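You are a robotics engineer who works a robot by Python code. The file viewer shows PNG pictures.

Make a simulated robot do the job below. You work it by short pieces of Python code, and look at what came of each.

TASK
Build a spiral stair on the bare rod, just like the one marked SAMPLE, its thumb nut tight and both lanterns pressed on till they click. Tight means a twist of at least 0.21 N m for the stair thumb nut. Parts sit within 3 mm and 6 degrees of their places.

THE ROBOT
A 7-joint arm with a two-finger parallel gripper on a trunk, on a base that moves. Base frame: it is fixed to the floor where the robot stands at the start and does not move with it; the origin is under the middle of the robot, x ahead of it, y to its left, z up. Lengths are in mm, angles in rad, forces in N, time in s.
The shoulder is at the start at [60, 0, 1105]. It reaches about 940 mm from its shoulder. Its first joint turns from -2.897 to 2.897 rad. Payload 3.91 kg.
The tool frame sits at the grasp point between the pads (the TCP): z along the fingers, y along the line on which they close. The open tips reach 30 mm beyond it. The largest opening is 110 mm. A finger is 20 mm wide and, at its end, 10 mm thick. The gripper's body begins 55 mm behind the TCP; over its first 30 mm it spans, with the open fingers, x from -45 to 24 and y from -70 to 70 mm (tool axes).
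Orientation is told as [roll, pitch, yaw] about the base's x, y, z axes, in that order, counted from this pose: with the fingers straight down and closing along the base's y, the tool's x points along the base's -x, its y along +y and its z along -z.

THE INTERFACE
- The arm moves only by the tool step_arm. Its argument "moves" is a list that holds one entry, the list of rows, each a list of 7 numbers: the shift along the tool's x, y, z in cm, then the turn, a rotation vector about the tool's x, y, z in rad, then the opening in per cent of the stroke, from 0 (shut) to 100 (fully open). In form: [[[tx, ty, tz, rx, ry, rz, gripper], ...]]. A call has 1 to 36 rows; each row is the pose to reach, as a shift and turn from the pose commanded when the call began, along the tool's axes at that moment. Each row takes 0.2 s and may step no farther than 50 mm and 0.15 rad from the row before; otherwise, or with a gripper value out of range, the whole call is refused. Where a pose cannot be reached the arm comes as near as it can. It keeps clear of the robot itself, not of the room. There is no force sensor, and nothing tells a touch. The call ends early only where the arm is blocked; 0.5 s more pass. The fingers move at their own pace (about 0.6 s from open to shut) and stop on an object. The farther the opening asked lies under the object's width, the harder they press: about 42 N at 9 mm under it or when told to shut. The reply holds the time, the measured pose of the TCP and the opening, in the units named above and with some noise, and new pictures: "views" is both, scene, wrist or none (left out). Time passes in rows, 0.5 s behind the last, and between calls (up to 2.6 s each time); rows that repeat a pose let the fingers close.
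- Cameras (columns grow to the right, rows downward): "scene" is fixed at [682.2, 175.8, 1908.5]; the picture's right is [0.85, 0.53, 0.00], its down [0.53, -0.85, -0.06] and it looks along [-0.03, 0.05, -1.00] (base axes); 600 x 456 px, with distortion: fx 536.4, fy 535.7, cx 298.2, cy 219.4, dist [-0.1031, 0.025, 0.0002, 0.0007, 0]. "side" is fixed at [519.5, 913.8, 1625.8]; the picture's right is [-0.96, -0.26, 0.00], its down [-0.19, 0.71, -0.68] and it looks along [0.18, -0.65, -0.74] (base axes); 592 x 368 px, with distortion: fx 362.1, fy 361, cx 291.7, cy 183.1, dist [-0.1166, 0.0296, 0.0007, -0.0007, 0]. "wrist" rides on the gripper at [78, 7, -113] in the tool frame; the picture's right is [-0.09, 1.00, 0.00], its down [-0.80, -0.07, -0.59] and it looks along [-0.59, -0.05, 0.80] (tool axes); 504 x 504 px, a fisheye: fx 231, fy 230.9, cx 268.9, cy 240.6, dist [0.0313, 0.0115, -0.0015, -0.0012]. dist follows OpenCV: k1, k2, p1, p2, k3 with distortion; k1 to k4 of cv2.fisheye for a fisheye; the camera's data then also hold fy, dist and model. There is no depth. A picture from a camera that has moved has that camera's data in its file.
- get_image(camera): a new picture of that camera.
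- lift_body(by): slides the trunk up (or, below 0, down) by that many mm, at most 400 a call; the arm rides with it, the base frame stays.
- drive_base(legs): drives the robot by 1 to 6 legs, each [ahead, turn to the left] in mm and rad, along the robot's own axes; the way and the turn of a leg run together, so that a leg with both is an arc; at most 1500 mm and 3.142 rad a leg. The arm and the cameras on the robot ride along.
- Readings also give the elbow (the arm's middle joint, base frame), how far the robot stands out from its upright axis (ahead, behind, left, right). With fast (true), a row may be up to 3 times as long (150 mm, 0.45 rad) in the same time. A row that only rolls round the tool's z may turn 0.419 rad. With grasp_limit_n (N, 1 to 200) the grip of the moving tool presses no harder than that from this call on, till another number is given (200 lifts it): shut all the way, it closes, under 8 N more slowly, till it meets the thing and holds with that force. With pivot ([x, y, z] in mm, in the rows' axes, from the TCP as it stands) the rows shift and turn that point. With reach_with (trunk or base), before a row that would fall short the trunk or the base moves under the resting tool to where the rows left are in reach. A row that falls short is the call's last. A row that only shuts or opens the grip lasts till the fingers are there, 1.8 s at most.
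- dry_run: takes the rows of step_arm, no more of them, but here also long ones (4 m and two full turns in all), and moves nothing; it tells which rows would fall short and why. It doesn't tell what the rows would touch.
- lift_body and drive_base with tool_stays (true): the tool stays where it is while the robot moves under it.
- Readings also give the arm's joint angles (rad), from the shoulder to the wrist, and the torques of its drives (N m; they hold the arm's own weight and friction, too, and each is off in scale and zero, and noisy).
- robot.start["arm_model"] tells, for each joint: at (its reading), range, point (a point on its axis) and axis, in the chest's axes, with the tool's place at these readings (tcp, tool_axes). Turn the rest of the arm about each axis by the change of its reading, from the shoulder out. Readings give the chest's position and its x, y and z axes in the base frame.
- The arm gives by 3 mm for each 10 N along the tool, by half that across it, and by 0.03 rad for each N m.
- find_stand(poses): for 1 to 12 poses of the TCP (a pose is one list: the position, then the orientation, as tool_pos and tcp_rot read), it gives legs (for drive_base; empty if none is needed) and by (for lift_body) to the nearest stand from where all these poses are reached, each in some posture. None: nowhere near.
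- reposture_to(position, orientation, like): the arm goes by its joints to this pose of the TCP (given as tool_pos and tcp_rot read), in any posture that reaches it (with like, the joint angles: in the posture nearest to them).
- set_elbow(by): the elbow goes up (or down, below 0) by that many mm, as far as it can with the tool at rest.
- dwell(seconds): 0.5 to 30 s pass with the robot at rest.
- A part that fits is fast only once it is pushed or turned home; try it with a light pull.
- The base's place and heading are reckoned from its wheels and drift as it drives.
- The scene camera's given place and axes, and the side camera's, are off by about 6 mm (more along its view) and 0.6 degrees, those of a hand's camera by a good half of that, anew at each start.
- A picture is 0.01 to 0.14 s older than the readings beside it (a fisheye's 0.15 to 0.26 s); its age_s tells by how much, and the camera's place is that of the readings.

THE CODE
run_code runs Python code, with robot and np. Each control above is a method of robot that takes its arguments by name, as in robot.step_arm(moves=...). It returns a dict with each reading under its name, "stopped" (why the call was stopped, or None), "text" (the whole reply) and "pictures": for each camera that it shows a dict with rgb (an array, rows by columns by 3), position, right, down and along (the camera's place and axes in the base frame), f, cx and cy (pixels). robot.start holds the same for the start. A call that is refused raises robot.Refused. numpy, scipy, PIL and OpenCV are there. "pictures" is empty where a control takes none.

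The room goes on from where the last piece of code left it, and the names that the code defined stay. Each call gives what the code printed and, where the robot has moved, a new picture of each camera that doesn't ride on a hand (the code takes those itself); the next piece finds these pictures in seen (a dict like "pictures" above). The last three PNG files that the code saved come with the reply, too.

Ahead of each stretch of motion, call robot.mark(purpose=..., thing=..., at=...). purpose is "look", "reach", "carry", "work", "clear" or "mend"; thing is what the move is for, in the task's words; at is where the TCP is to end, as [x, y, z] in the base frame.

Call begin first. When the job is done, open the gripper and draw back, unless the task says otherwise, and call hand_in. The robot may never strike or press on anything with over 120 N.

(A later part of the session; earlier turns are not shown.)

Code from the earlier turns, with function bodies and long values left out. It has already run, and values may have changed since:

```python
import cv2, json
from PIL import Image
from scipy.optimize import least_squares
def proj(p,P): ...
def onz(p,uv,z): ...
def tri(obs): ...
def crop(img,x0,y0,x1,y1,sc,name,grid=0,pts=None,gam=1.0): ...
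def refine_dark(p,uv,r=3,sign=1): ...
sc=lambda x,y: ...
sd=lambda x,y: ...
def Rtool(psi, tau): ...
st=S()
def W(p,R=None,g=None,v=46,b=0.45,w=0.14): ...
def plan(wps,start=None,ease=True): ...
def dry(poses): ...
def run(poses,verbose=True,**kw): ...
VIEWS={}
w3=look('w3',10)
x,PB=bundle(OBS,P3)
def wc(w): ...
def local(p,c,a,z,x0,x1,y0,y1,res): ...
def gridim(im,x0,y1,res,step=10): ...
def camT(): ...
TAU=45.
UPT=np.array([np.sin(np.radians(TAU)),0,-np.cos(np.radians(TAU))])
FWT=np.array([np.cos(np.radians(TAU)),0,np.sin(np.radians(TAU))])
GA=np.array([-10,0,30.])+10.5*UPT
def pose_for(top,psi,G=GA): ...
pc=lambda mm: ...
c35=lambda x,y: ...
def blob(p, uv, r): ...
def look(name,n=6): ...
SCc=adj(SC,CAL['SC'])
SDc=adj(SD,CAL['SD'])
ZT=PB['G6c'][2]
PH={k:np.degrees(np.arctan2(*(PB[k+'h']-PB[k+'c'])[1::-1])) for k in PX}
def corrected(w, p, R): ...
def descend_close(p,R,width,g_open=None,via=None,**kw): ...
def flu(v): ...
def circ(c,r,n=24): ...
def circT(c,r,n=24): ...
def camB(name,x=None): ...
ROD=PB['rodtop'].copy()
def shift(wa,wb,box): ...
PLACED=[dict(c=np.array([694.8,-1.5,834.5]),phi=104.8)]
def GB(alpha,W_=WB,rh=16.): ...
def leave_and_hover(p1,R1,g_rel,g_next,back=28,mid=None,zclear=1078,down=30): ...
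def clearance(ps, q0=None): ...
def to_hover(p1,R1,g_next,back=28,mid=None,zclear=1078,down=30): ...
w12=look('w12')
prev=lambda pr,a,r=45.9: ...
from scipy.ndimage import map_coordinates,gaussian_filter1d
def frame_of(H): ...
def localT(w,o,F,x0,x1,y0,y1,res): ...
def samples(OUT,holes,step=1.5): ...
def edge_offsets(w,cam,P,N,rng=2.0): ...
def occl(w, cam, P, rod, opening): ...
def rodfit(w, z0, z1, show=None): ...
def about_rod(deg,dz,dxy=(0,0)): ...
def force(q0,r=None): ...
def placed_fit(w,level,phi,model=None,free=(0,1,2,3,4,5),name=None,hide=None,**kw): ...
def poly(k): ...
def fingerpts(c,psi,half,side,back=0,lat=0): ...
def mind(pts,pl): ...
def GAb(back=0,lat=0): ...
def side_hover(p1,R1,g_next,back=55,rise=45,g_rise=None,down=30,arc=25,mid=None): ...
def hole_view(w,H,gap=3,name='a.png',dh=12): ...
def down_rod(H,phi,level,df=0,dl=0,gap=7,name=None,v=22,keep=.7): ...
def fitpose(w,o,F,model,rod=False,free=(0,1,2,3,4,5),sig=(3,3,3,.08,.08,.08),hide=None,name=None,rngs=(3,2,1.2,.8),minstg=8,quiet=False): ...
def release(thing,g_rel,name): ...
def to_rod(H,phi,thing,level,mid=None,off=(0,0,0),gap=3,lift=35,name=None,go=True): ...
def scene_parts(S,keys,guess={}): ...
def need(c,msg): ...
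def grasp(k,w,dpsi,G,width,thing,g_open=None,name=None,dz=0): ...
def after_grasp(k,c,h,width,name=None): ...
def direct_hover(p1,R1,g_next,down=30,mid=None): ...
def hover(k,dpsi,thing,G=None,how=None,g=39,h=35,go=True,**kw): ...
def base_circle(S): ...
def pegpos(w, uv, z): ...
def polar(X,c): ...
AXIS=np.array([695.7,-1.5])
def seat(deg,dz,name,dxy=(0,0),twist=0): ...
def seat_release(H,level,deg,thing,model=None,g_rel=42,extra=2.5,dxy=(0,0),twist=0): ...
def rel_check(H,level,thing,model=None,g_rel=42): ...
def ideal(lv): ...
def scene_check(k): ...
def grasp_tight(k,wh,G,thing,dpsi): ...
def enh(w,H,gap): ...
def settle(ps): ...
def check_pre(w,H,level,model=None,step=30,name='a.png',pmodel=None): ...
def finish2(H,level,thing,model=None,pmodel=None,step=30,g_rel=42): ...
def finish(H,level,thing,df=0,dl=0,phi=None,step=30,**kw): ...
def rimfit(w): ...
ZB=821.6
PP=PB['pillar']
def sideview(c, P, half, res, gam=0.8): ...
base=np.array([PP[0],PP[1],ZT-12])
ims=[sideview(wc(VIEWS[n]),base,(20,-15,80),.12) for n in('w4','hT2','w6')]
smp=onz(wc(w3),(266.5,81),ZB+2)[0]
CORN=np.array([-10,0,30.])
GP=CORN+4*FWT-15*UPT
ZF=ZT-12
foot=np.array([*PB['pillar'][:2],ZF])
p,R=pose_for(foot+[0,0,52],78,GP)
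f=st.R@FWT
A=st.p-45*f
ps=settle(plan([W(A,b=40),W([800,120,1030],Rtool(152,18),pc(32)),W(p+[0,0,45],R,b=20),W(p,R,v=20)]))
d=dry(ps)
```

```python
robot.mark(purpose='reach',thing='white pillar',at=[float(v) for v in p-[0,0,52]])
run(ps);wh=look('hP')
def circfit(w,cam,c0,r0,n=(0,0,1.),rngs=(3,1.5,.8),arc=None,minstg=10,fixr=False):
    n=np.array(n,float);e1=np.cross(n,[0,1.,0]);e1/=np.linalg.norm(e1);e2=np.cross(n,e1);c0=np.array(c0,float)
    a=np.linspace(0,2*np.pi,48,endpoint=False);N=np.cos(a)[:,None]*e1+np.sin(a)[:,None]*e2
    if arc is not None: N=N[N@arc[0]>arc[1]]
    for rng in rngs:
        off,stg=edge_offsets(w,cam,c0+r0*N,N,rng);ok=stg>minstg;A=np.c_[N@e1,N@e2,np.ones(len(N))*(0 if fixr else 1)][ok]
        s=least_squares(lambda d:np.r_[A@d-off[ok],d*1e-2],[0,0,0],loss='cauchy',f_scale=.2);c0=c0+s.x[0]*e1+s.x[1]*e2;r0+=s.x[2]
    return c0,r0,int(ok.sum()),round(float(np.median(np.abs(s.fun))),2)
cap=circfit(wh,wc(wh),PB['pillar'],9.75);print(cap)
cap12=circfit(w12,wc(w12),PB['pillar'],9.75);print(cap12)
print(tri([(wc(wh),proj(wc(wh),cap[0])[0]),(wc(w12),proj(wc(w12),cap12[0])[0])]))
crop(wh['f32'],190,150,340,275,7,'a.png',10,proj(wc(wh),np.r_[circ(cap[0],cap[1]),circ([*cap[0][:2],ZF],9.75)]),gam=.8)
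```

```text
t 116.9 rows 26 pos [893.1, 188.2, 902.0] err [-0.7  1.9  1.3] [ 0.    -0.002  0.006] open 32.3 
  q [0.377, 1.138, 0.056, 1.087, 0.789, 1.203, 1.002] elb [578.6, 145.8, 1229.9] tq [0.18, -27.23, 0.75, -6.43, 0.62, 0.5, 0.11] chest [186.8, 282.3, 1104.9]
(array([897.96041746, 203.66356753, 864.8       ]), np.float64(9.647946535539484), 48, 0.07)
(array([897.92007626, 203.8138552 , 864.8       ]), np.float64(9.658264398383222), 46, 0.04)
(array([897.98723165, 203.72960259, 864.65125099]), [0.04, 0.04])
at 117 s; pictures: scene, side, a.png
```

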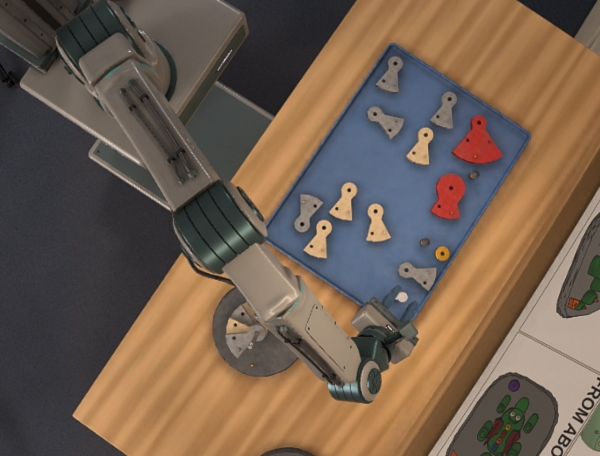

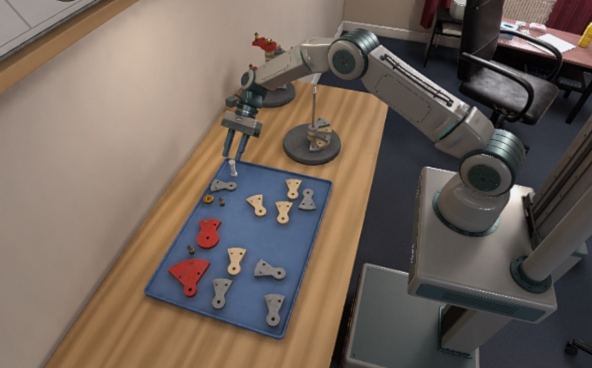

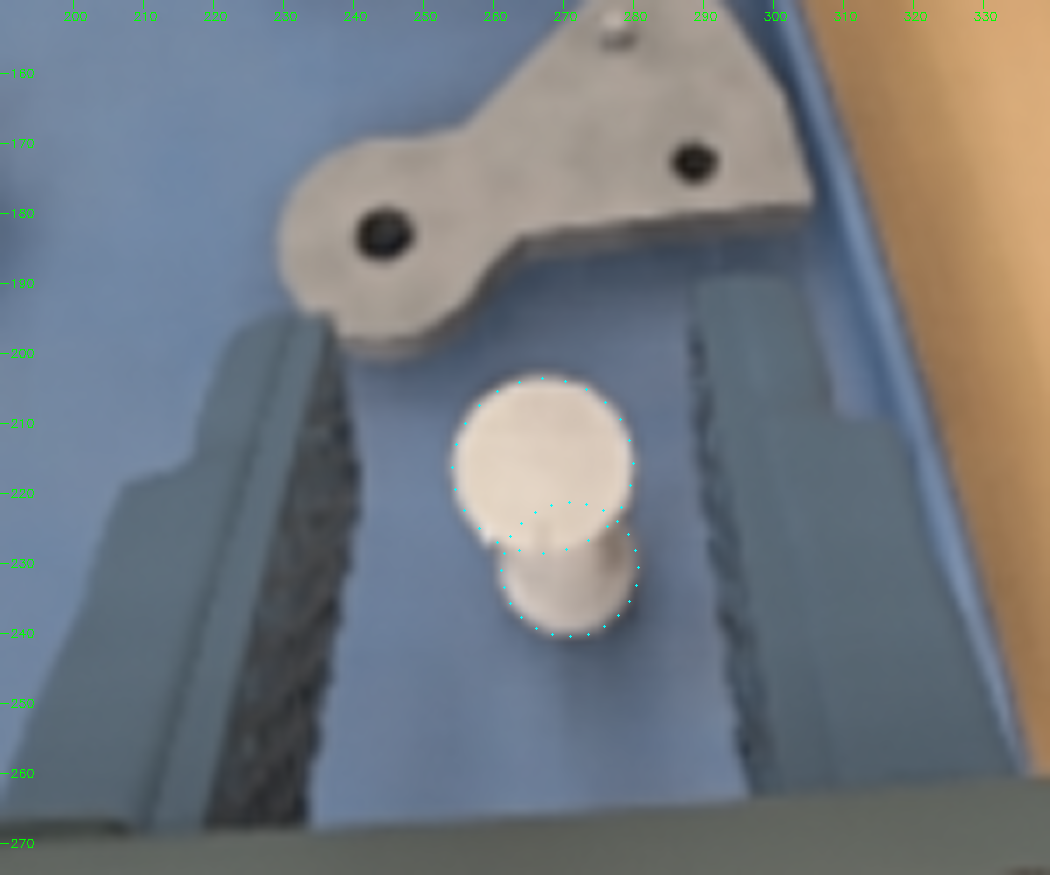

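```python
foot=np.array([*cap[0][:2],ZF])
p,R=pose_for(foot,78,GP);p,R=corrected(wh,p,R);p[2]=pose_for(foot,78,GP)[0][2]-.8
descend_close(p,R,14);wg=look('gP');pe,Re=wg['pose']
c0=Re.T@(cap[0]-pe);cp=circfit(wg,camT(),c0,9.65,n=UPT);print(flu(c0),flu(cp[0]),cp[1:])
f0=cp[0]-59.4*UPT;ft=circfit(wg,camT(),f0,9.65,n=UPT,arc=(-FWT,.3),fixr=True,rngs=(1.5,1));print(flu(f0),flu(ft[0]),ft[1:])
crop(wg['f32'],210,150,320,275,8,'a.png',10,proj(camT(),np.r_[circT(cp[0],cp[1]),circT(f0,9.65)]),gam=.8)
```

```text
t 118.8 rows 7 pos [895.3, 185.0, 849.7] err [ 0.8 -0.   1.8] [ 0.    -0.003  0.005] open 12.5 
  q [0.38, 1.243, 0.061, 1.03, 0.792, 1.169, 0.965] elb [591.4, 141.8, 1190.9] tq [0.17, -27.82, 0.81, -6.04, 0.67, 0.55, 0.08] chest [186.8, 282.3, 1104.9]
[18.88718167  1.17684021 16.04793689] [18.9803434  -0.19346857 16.04793689] (np.float64(9.6544798027547), 48, 0.05)
[ 18.9803434   -0.19346857 -43.35206311] [ 18.99016573  -0.03515094 -43.35206311] (np.float64(9.65), 15, 0.04)
at 119 s; pictures: scene, side, a.png
```

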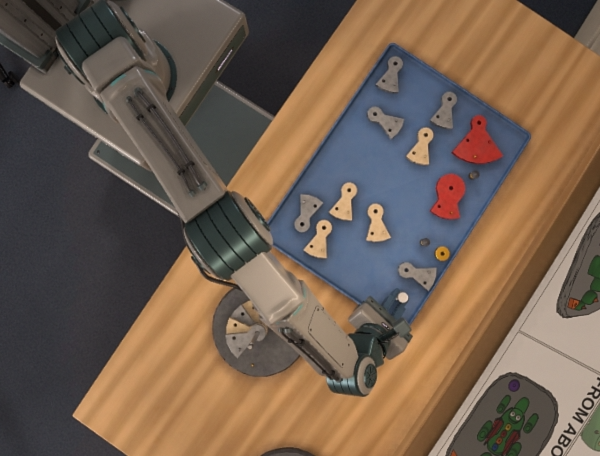

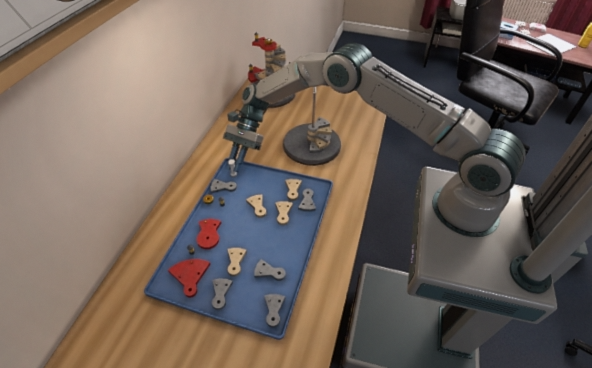

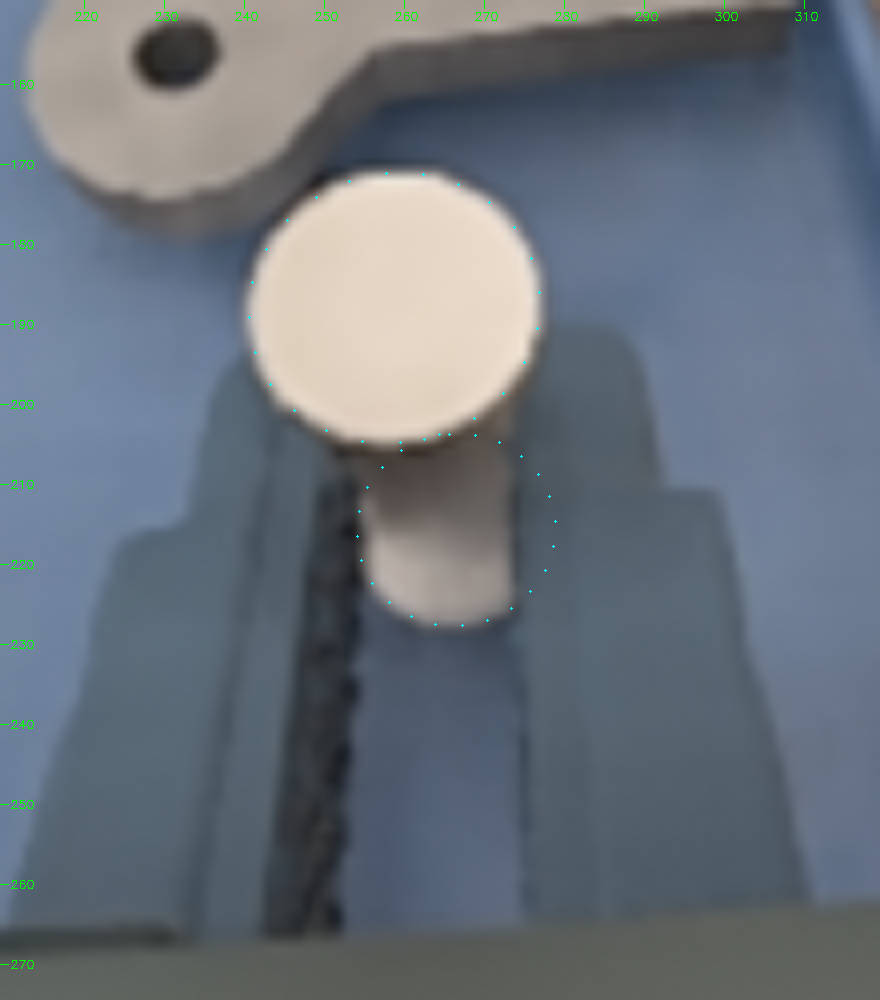

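```python
FOOT=(ft[0]+f0)/2
def rimreg(w,quiet=False,hide=None):
    # shift (dx,dy,dz) of the base as seen in view w, from its rim
    c=wc(w);a=np.linspace(0,2*np.pi,240,endpoint=False);N=np.c_[np.cos(a),np.sin(a),0*a];C=np.array([*AXIS,ZB]);pe,Re=w['pose'];C0=C.copy()
    for rng in(4,2,1.2):
        P=C+RB*N;uv=proj(c,P);vis=(uv[:,1]<250)&~occl(w,camT(),(P-pe)@Re,(Re.T@(ROD-pe),Re.T@[0,0,1.]),w['rd']['opening']+2.6)
        vis&=((c['position']-P)[:,:2]*N[:,:2]).sum(1)<0
        off,stg=edge_offsets(w,c,P[vis],N[vis],rng);ok=stg>15;d=(P[vis]-c['position'])[ok];n=N[vis][ok]
        A=np.c_[n[:,:2],(d[:,:2]*n[:,:2]).sum(1)/-d[:,2]]
        s=least_squares(lambda x:np.r_[A@x-off[ok],x[2]*.1],[0,0,0],loss='soft_l1',f_scale=.25);C=C+s.x
    if not quiet: print('rim',(C-C0).round(2),ok.sum(),np.median(np.abs(s.fun)).round(2))
    return C
RB=94.8;rel=[]
for n in('dT2','sT2','xT2','dG5','sG5','xG5'):
    w_=VIEWS[n];C=rimreg(w_);uv=proj(wc(w_),C+[26,-70,2.3])[0];X=pegpos(w_,uv,C[2]+2.3);rel.append(X-C);print(n,(X-C).round(2),polar(X,C))
PEG2=np.median(rel,0);PEG2[2]=0
tgt=np.array([*AXIS,ZB])+PEG2
p,R=pose_for(tgt+[0,0,7.5],78,FOOT)
m=(st.p+p)/2;m[2]=985
ps=settle(plan([W(st.p+[0,0,45],v=30,b=20),W(m+[15,-25,0]),W(p+[0,0,90],R,b=30),W(p,R,v=24)]));print(len(ps),dry(ps),clearance(ps))
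```

```text
rim [0.05 0.17 0.8 ] 107 0.19
dT2 [ 25.69 -70.38   2.3 ] (np.float64(74.92), np.float64(290.05))
rim [0.27 0.   0.62] 125 0.21
sT2 [ 24.86 -70.46   2.3 ] (np.float64(74.72), np.float64(289.44))
rim [-1.1   0.25  2.07] 122 0.22
xT2 [ 25.58 -70.15   2.3 ] (np.float64(74.67), np.float64(290.03))
rim [ 0.31  0.51 -1.93] 108 0.21
dG5 [ 25.28 -70.34   2.3 ] (np.float64(74.74), np.float64(289.77))
rim [-0.23  0.36 -0.03] 106 0.19
sG5 [ 25.7 -70.2   2.3] (np.float64(74.76), np.float64(290.11))
rim [0.45 0.15 3.38] 106 0.18
xG5 [ 25.51 -70.35   2.3 ] (np.float64(74.83), np.float64(289.93))
16 every row is in reach ('forearm 118 body 31 fingers 52 ikerr 0.0', array([0.89, 1.24, 0.11, 0.96, 0.5 , 1.48, 0.75]))
at 119 s; pictures: scene, side
```

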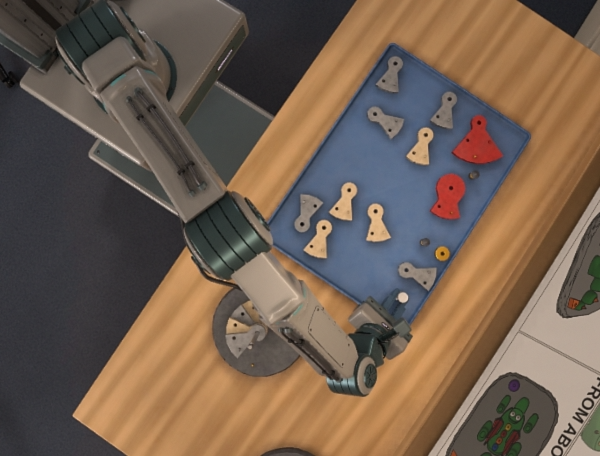

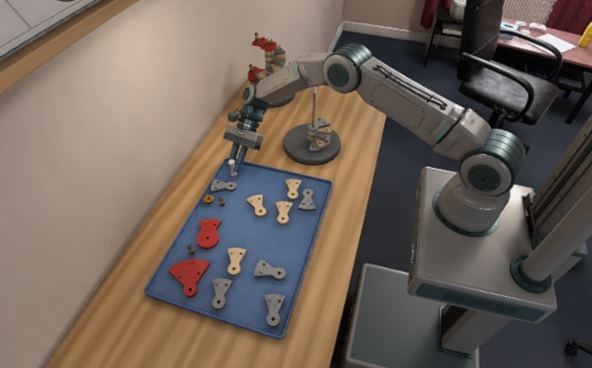

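```python
robot.mark(purpose='carry',thing='white pillar',at=[float(v) for v in p-[0,0,7.5]])
run(ps);w=look('dP');pe,Re=w['pose'];print(w['devs'].round(4))
C=rimreg(w);cp2=circfit(w,camT(),cp[0],9.65,n=UPT);print(flu(cp2[0]),cp2[1:])
fw=pe+Re@FOOT;print('foot',fw.round(2),'peg',(C+PEG2).round(2),'diff',(C+PEG2-fw).round(2))
c=wc(w)
for lv in(5,4,3):
    P=prev(dict(c=np.array([*AXIS,C[2]+12*lv]),phi=ideal(lv)),0);uv=proj(c,P)[0]
    try: X=onz(c,blob(w,refine_dark(w,uv,6),4.2)[0],P[2])[0];print(lv,(X-P).round(2),polar(X,C))
    except Exception as ex: print(ex)
print(rodfit(w,900,960)[:2])
crop(w['f32'],100,40,400,275,4,'a.png',20,proj(c,np.r_[circ(C,RB,60),circ(C+PEG2,2.75,12)]),gam=.8)
```

```text
t 122.4 rows 16 pos [715.2, -88.7, 872.9] err [-2.   1.7  0.4] [-0.    -0.004  0.004] open 12.5 
  q [0.827, 1.237, -0.04, 0.963, 0.634, 1.513, 0.679] elb [489.7, 1.4, 1193.1] tq [0.39, -27.3, 0.01, -6.39, 0.54, 0.76, 0.13] chest [186.7, 282.1, 1104.9]
[[ 0.9512  0.0621  0.4769 -0.0002 -0.0042  0.0023]
 [-1.9848  1.6927  0.4479 -0.0003 -0.0043  0.004 ]
 [-0.6881  0.6391  0.2828  0.0003 -0.0047  0.0042]
 [ 0.      0.      0.      0.      0.      0.    ]]
rim [ 0.69 -0.81  1.23] 162 0.31
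[18.96474288 -0.18721461 16.04793689] (np.float64(9.64328868591554), 48, 0.05)
foot [720.91 -71.22 829.43] peg [721.93 -72.66 822.83] diff [ 1.02 -1.44 -6.6 ]
5 [ 0.93 -2.18  0.  ] (np.float64(46.7), np.float64(226.01))
4 [ 1.09 -2.36  0.  ] (np.float64(45.93), np.float64(196.59))
3 [ 0.79 -1.85  0.  ] (np.float64(45.53), np.float64(165.83))
(array([696.15198734,  -1.40509326]), np.float64(3.897541719604116))
at 122 s; pictures: scene, side, a.png
```

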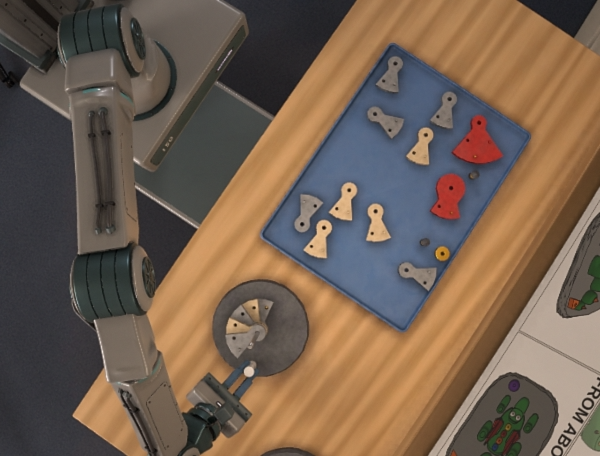

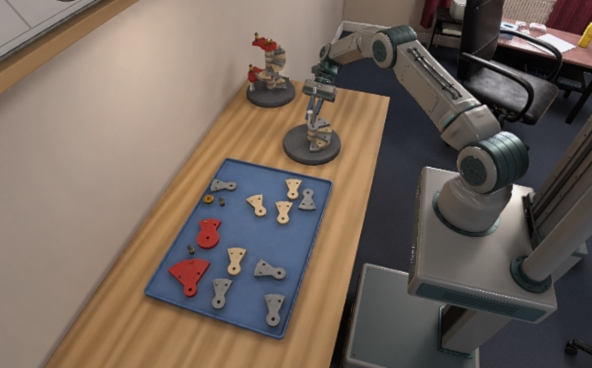

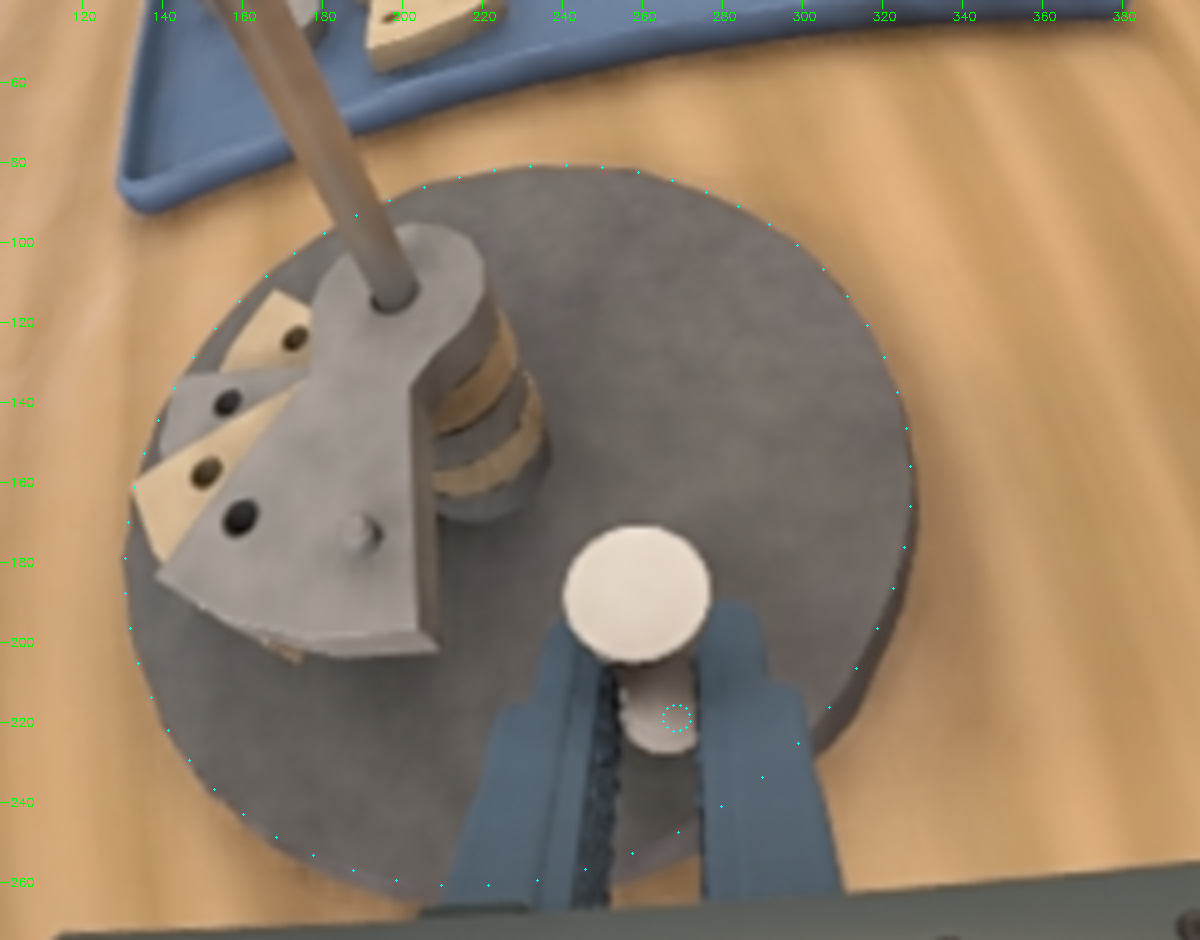

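```python
q0=np.array(st.last['joint torques']);d=np.array([.95,-1.55,0])
A=st.p+d+[0,0,-.7];B=st.p+d;B[2]+=ZB-(st.p+st.R@FOOT)[2]-2.3
run(settle(plan([W(A,v=2,b=.2),W(B,v=3)])));w=look('sP');pe,Re=w['pose'];print(w['devs'].round(4),force(q0))
C=rimreg(w);cp2=circfit(w,camT(),cp[0],9.65,n=UPT);print(flu(cp2[0]),cp2[1:]);ft2=circfit(w,camT(),f0,9.65,n=UPT,arc=(-FWT,.5),fixr=True,rngs=(1.5,1));print(flu(ft2[0]),ft2[1:])
fw=pe+Re@FOOT;print('foot',fw.round(2),'peg',(C+PEG2).round(2),'diff',(C+PEG2-fw).round(2))
crop(w['f32'],210,150,320,275,8,'a.png',10,proj(camT(),np.r_[circT(cp[0],cp[1]),circT(f0,9.65)]),gam=.8)
```

```text
t 123.9 rows 6 pos [717.9, -89.7, 866.4] err [-0.2  2.2  3.7] [ 0.008 -0.004  0.006] open 12.5 
  q [0.829, 1.262, -0.038, 0.935, 0.635, 1.522, 0.681] elb [493.5, 2.7, 1184.2] tq [0.33, -23.35, -1.28, -5.66, -0.22, -0.84, 0.02] chest [184.8, 282.7, 1105.4]
[[ 0.5055  1.5573  2.9741  0.0075 -0.0047  0.0046]
 [-0.2348  2.2427  3.7479  0.008  -0.0038  0.0061]
 [-0.5325  0.9996  4.2942  0.0076 -0.0046  0.0059]
 [ 0.      0.      0.      0.      0.      0.    ]] [-1.83050545  2.17518601  8.50591403]
rim [ 0.85 -1.08  0.32] 158 0.28
[18.95892804 -0.18247319 16.04793689] (np.float64(9.64208405800789), 48, 0.05)
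[ 18.91359962   0.01531142 -43.35206311] (np.float64(9.65), 13, 0.03)
foot [722.23 -71.86 822.16] peg [722.1  -72.93 821.92] diff [-0.13 -1.07 -0.25]
at 124 s; pictures: scene, side, a.png
```

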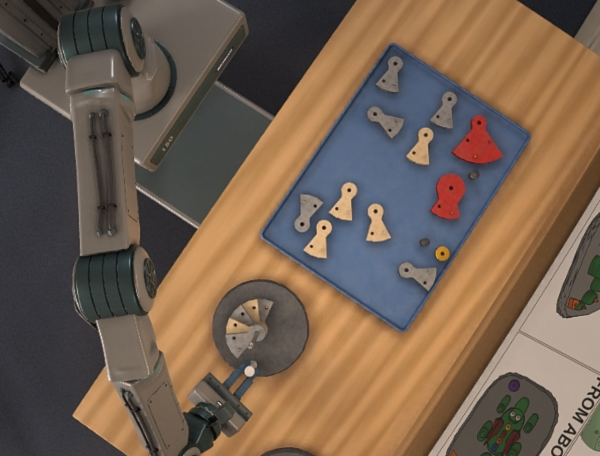

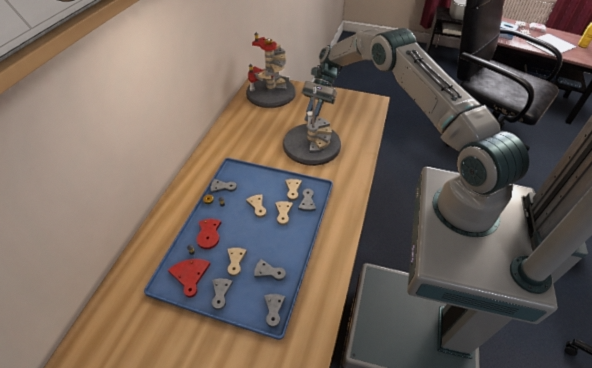

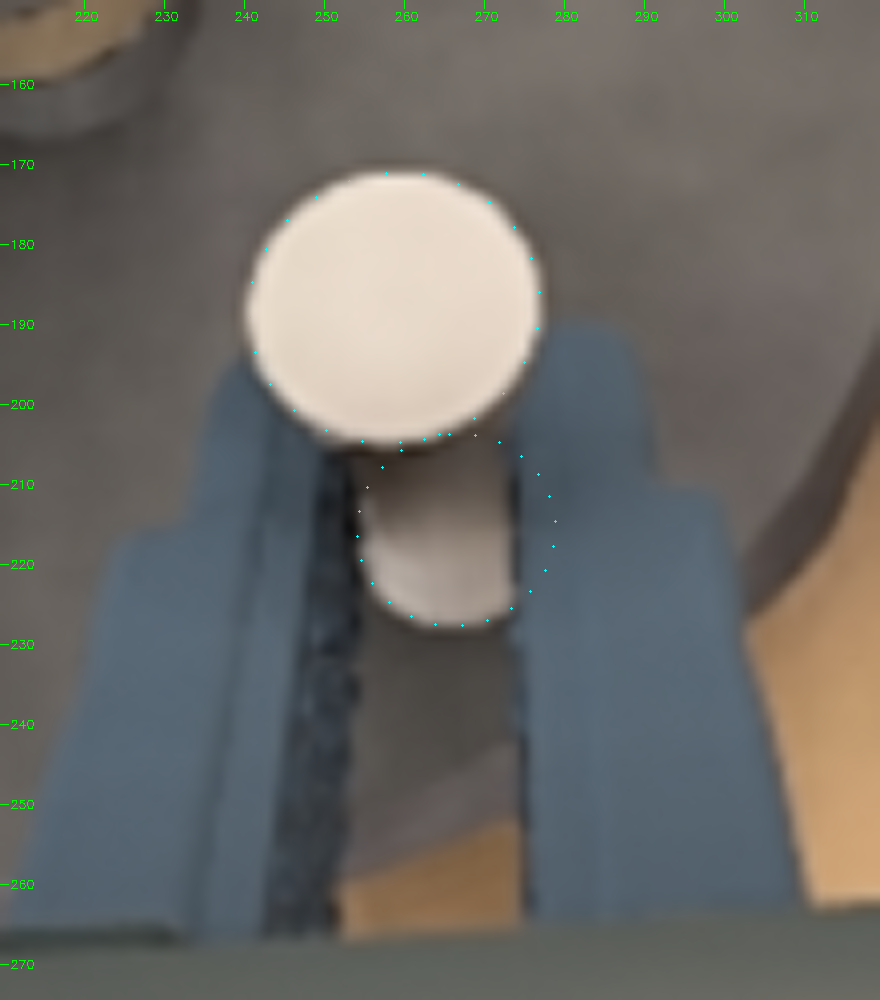

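```python
f=st.R@FWT;pr_=st.p-16*f+[0,0,10]
robot.mark(purpose='clear',thing='white pillar',at=[float(v) for v in pr_])
ps=[(st.p,st.R,pc(27))]*2;ps+=settle(plan([W(pr_,v=10)],start=ps[-1]));run(ps);w=look('xP')
C=rimreg(w);cp3=circfit(w,wc(w),C+PEG2+[0,0,59.6],9.65);print(cp3,cp3[0]-C,PEG2)
ft3=circfit(w,wc(w),C+PEG2,9.65,arc=(-f,.3),fixr=True,rngs=(2,1));print(ft3,ft3[0]-C)
crop(w['f32'],130,80,340,260,5,'a.png',20,proj(wc(w),np.r_[circ(cp3[0],cp3[1]),circ(ft3[0],9.65)]),gam=.8)
scene_check('L')
p,R=pose_for(PB['Lc']+[0,0,35],PH['L']+30,GA)
A=st.p-25*f;A[2]=1085
ps=settle(plan([W(A,None,None,b=60),W([720,230,1085],Rtool(188,22),pc(39)),W(p+[0,0,35],R,b=20),W(p,R,v=20)]));print(len(ps),dry(ps),clearance(ps))
print(dry(plan([W(A),W([720,230,1085],Rtool(188,22)),W(p+[0,0,35],R),W(p-[0,0,37],R)])))
```

```text
t 125.6 rows 6 pos [713.7, -107.3, 875.7] err [-1.1  0.3  3. ] [-0.002  0.001 -0.004] open 26.4 
  q [0.845, 1.272, -0.045, 0.878, 0.627, 1.557, 0.7] elb [489.7, -2.1, 1182.0] tq [0.49, -27.64, 0.12, -6.19, 0.56, 0.74, 0.08] chest [185.0, 282.7, 1105.5]
rim [ 0.11 -0.75  2.23] 154 0.27
(array([721.64508173, -72.04707044, 883.43305938]), np.float64(9.614132490701703), 48, 0.08) [ 25.83594016 -69.80113793  59.6       ] [ 25.54386223 -70.34610474   0.        ]
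(array([721.68133298, -71.76828675, 823.83305938]), np.float64(9.65), 20, 0.07) [ 25.87219141 -69.52235425   0.        ]
scene L [0.1 0.  0. ] 45.5 0.2
36 every row is in reach ('forearm 198 body 75 fingers 19 ikerr 0.0', array([-0.74,  1.36, -0.05,  0.71, -0.74,  1.36, -1.08]))
every row is in reach
at 126 s; pictures: scene, side, a.png
```

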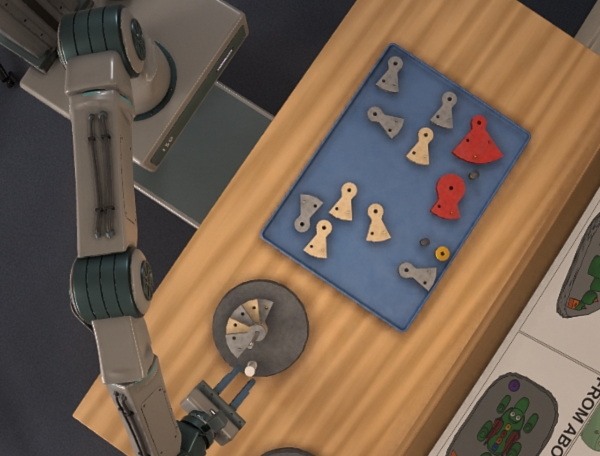

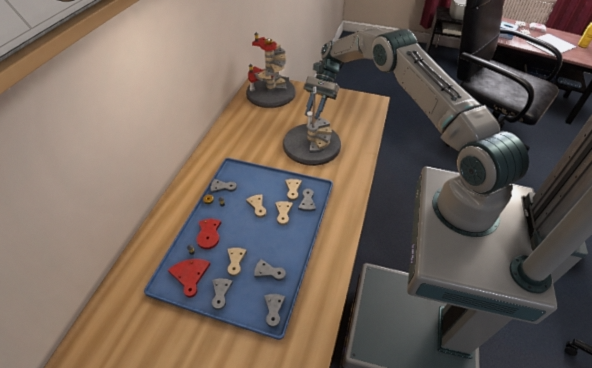

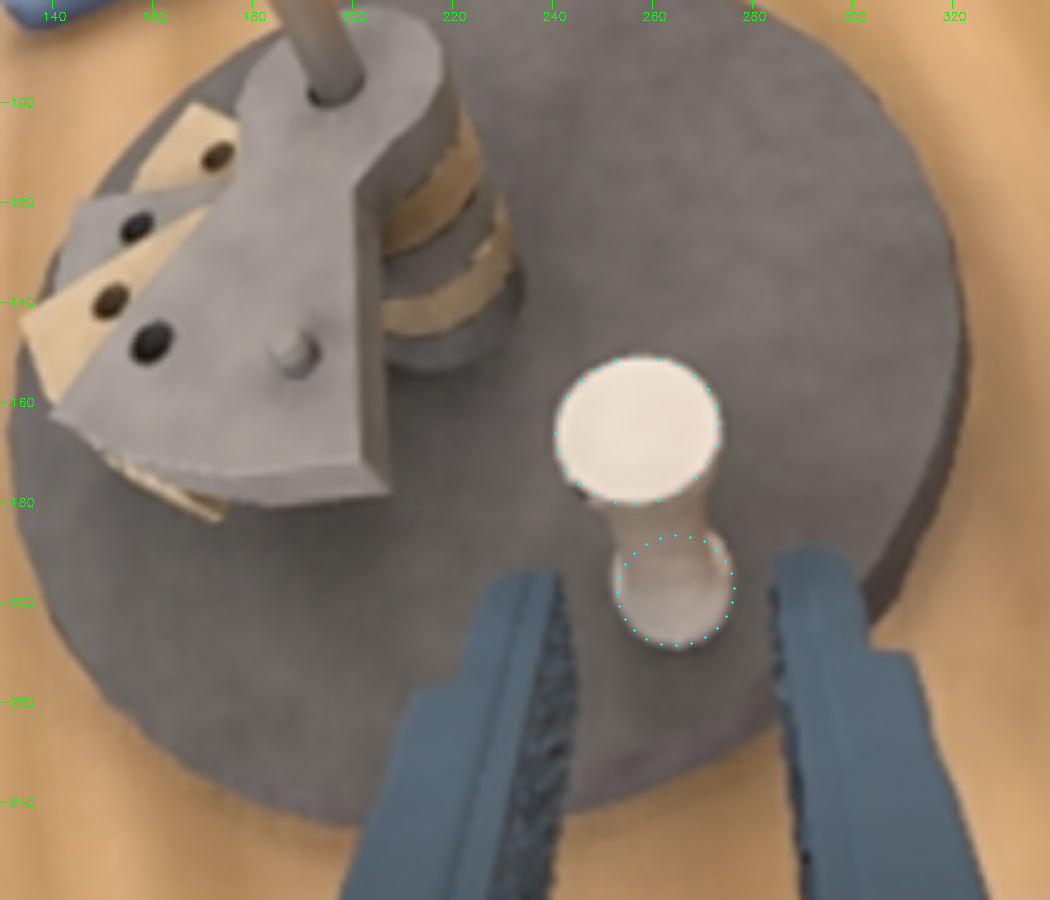

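```python
robot.mark(purpose='reach',thing='red landing',at=[float(v) for v in p-[0,0,35]])
run(ps);wh=look('hL')
crop(wh['f32'],150,90,390,280,4,'c.png',20,proj(wc(wh),[PB['Lc'],PB['Lh']]))
HELD=grasp('L',wh,30,GA,32,'red landing')
o,F=frame_of(HELD)
Image.fromarray(gridim(localT(HELD['view'],o,F,-25,95,-25,90,.1),-25,90,.1,5)).save('a.png')
```

```text
t 133.2 rows 36 pos [848.3, 612.7, 870.3] err [-1.2  0.6  0.2] [-0.001 -0.001 -0.005] open 38.3 
  q [-0.632, 1.37, 0.283, 0.712, -1.052, 1.45, -0.998] elb [549.9, 508.9, 1147.4] tq [0.72, -28.78, 0.57, -6.85, -0.81, 0.46, 0.05] chest [185.3, 283.4, 1105.4]
seen [857.01 599.89 817.37] 46.12 -92.11
t 134.9 rows 6 pos [851.2, 612.6, 835.2] err [0.2 0.1 0.8] [-0.001 -0.001 -0.006] open 30.2 
  q [-0.644, 1.459, 0.271, 0.62, -1.051, 1.438, -1.009] elb [550.4, 512.9, 1113.7] tq [0.37, -28.47, 0.29, -6.48, -0.82, 0.56, 0.09] chest [185.2, 283.4, 1105.4]
plane from scale -16.92 from arm -17.63
expected [ 13.55  -0.5  -17.63] [ 53.57 -23.43 -17.67] held [ 14.3   -0.27 -17.28] [ 54.03 -23.48 -17.28] corner z 1.35
at 135 s; pictures: scene, side, c.png, b.png, a.png
```

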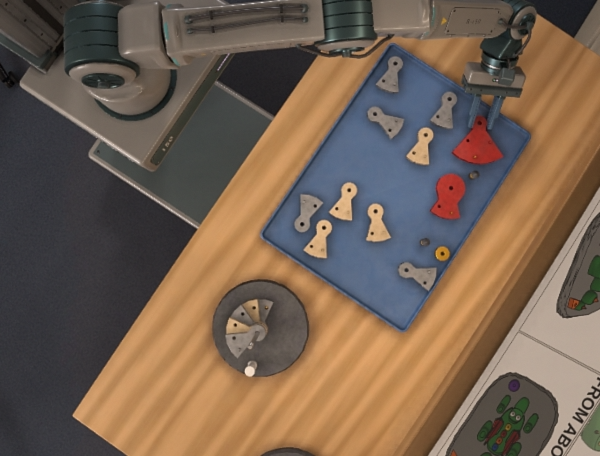

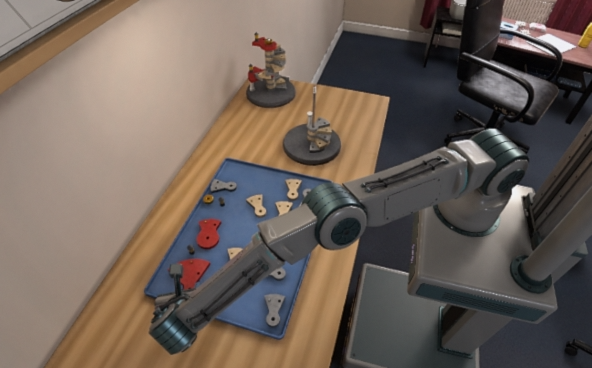

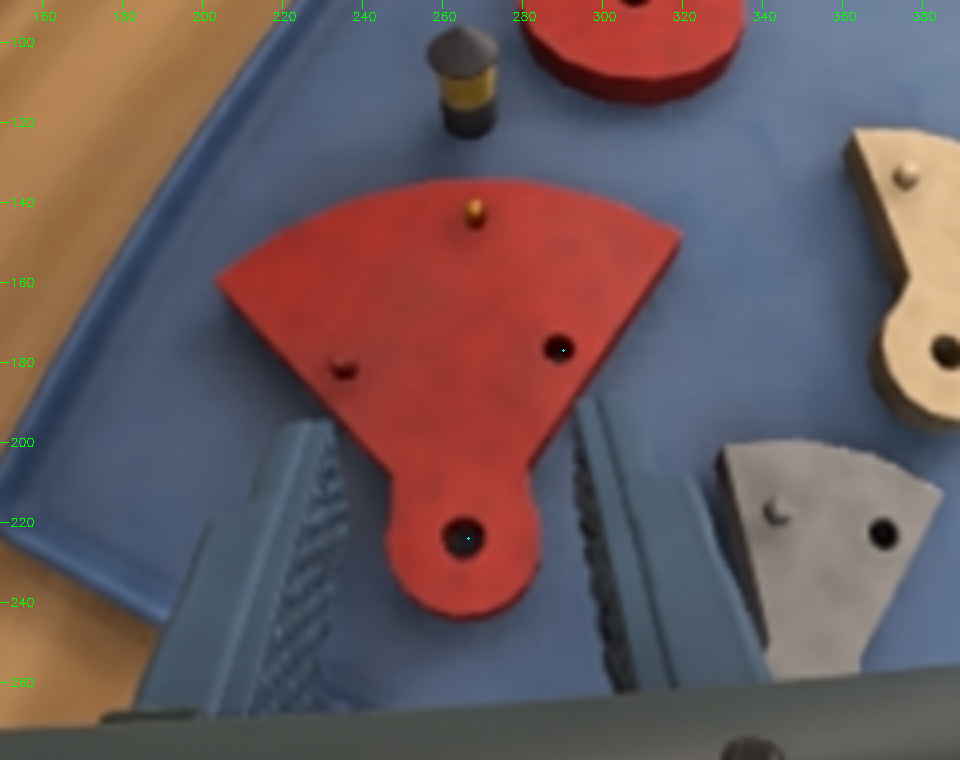

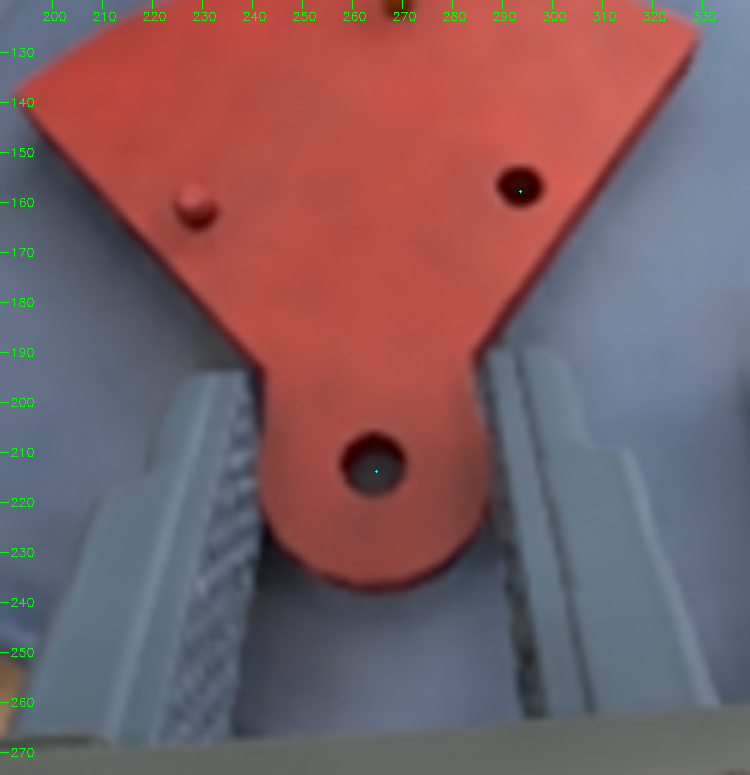

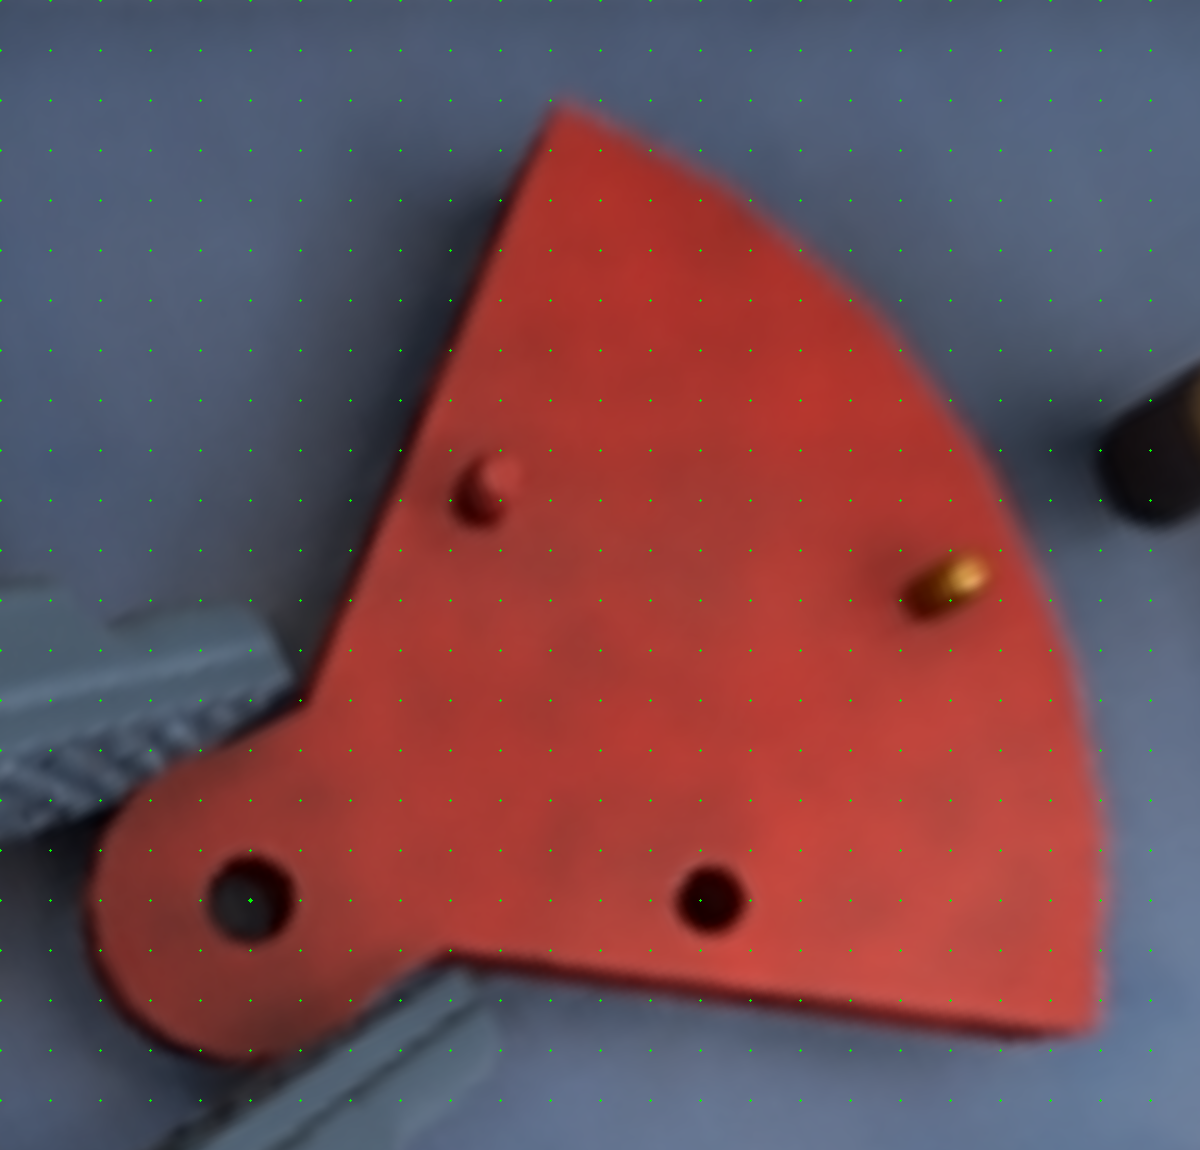

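```python
aa=np.radians(np.linspace(-8.9,68.7,9))
OUTL=np.r_[np.c_[86*np.cos(aa),86*np.sin(aa)],[(6,19.2),(-3,15.6)],np.c_[16*np.cos(np.radians(np.arange(120,300,22))),16*np.sin(np.radians(np.arange(120,300,22)))],[(12.5,-10.3),(20,-5)]]
ML=samples(OUTL,[(0,0,4.25),(45.9,0,3.3)],2.0)
off,stg=edge_offsets(HELD['view'],camT(),ML[0]@F.T+o,ML[1]@F.T,1.0);print(off.round(1))
ML=(ML[0]+ML[1]*np.clip(gaussian_filter1d(off,1.5),-.5,.5)[:,None],ML[1]);HELD['out']=OUTL
fitpose(HELD['view'],o,F,ML)
w=to_rod(HELD,254.8,'red landing',6,lift=62)
fitpose(w,o,F,ML,name='b.png');
```

```text
[-0.6 -0.6 -0.8 -0.7 -0.6 -0.5 -0.5 -0.4 -0.1 -0.4 -0.5 -0.6 -0.8 -0.6 -0.7 -0.3 -0.5 -0.8 -0.8 -0.5 -0.3 -0.3 -0.3 -0.3 -0.2 -0.1 -0.3 -0.2 -0.4 -0.4 -0.3
 -0.1  0.1 -0.1 -0.4 -0.6 -0.6 -0.5 -0.5 -0.3 -0.1 -0.6 -0.6 -0.7 -0.4 -0.5 -0.4 -0.6  0.6  0.9  0.1  0.3  0.4  0.5  0.5  0.5  0.5  0.4  0.5  0.5  0.4  0.5
  0.4  0.4  0.5  0.5  0.5  0.4  0.4  0.4  0.5  0.4  0.4  0.3  0.4  0.4  0.4  0.4  0.4  0.3 -0.1 -0.5  0.1 -0.  -0.4 -0.1  0.  -0.1 -0.2 -0.1  0.1 -0.  -0.1
 -0.2 -0.1 -0.1 -0.1 -0.5 -0.1 -0.9 -0.1  0.  -0.6 -0.3 -0.  -0.1 -0.1 -0.1 -0.2  0.  -0.1 -0.1  0.1  0.  -0.1 -0.1 -0.1  0.1  0.1  0.1  0.1 -0.  -0.1 -0.
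 -0.   0.1  0.1  0.1  0.1  0.1  0.2  0.1 -0.   0.   0.2 -0.2 -0.4 -0.2 -0.1 -0.1 -0.2  0.1 -0.1 -0.1 -0.2 -0.1 -0.1 -0.2 -0.  -0.1 -0.1 -0.3 -0.2 -0.1 -0.2
  0.  -0.1  0.2  0.2  0.1 -0.1  0.1  0.   0.   0.   0.  -0.1]
fit n 167 med 0.07 d [-0.01 -0.02  0.07] deg [-0.    0.08  0.02] dil 0.0 sd [0.06 0.06 0.28 0.09 0.15 0.04 0.02]
21 every row is in reach ('forearm 237 body 87 fingers 11 ikerr 0.0', array([ 0.19,  0.36, -0.12,  2.06, -1.23,  0.64, -1.14]))
t 139.5 rows 21 pos [693.3, 12.3, 1065.6] err [ 1.1 -0.1 -0.5] [ 0.001  0.005 -0.001] open 30.2 
  q [0.29, 0.356, 0.002, 2.056, -1.258, 0.675, -1.124] elb [405.2, 230.8, 1445.1] tq [0.72, -16.22, -0.99, -6.48, -0.6, 0.37, 0.04] chest [185.3, 282.2, 1104.3]
[ 0.3271  0.5575 -0.3334  0.0029  0.0039 -0.0014]
hub at [ 695.91   -1.09 1048.58]
peg hole shift [ 0.02 -0.28]
fit n 158 med 0.19 d [-0.82 -0.79  3.26] deg [-0.42  1.73  0.7 ] dil 0.08 sd [0.09 0.07 0.34 0.12 0.18 0.06 0.03]
at 140 s; pictures: scene, side, a.png, b.png
```

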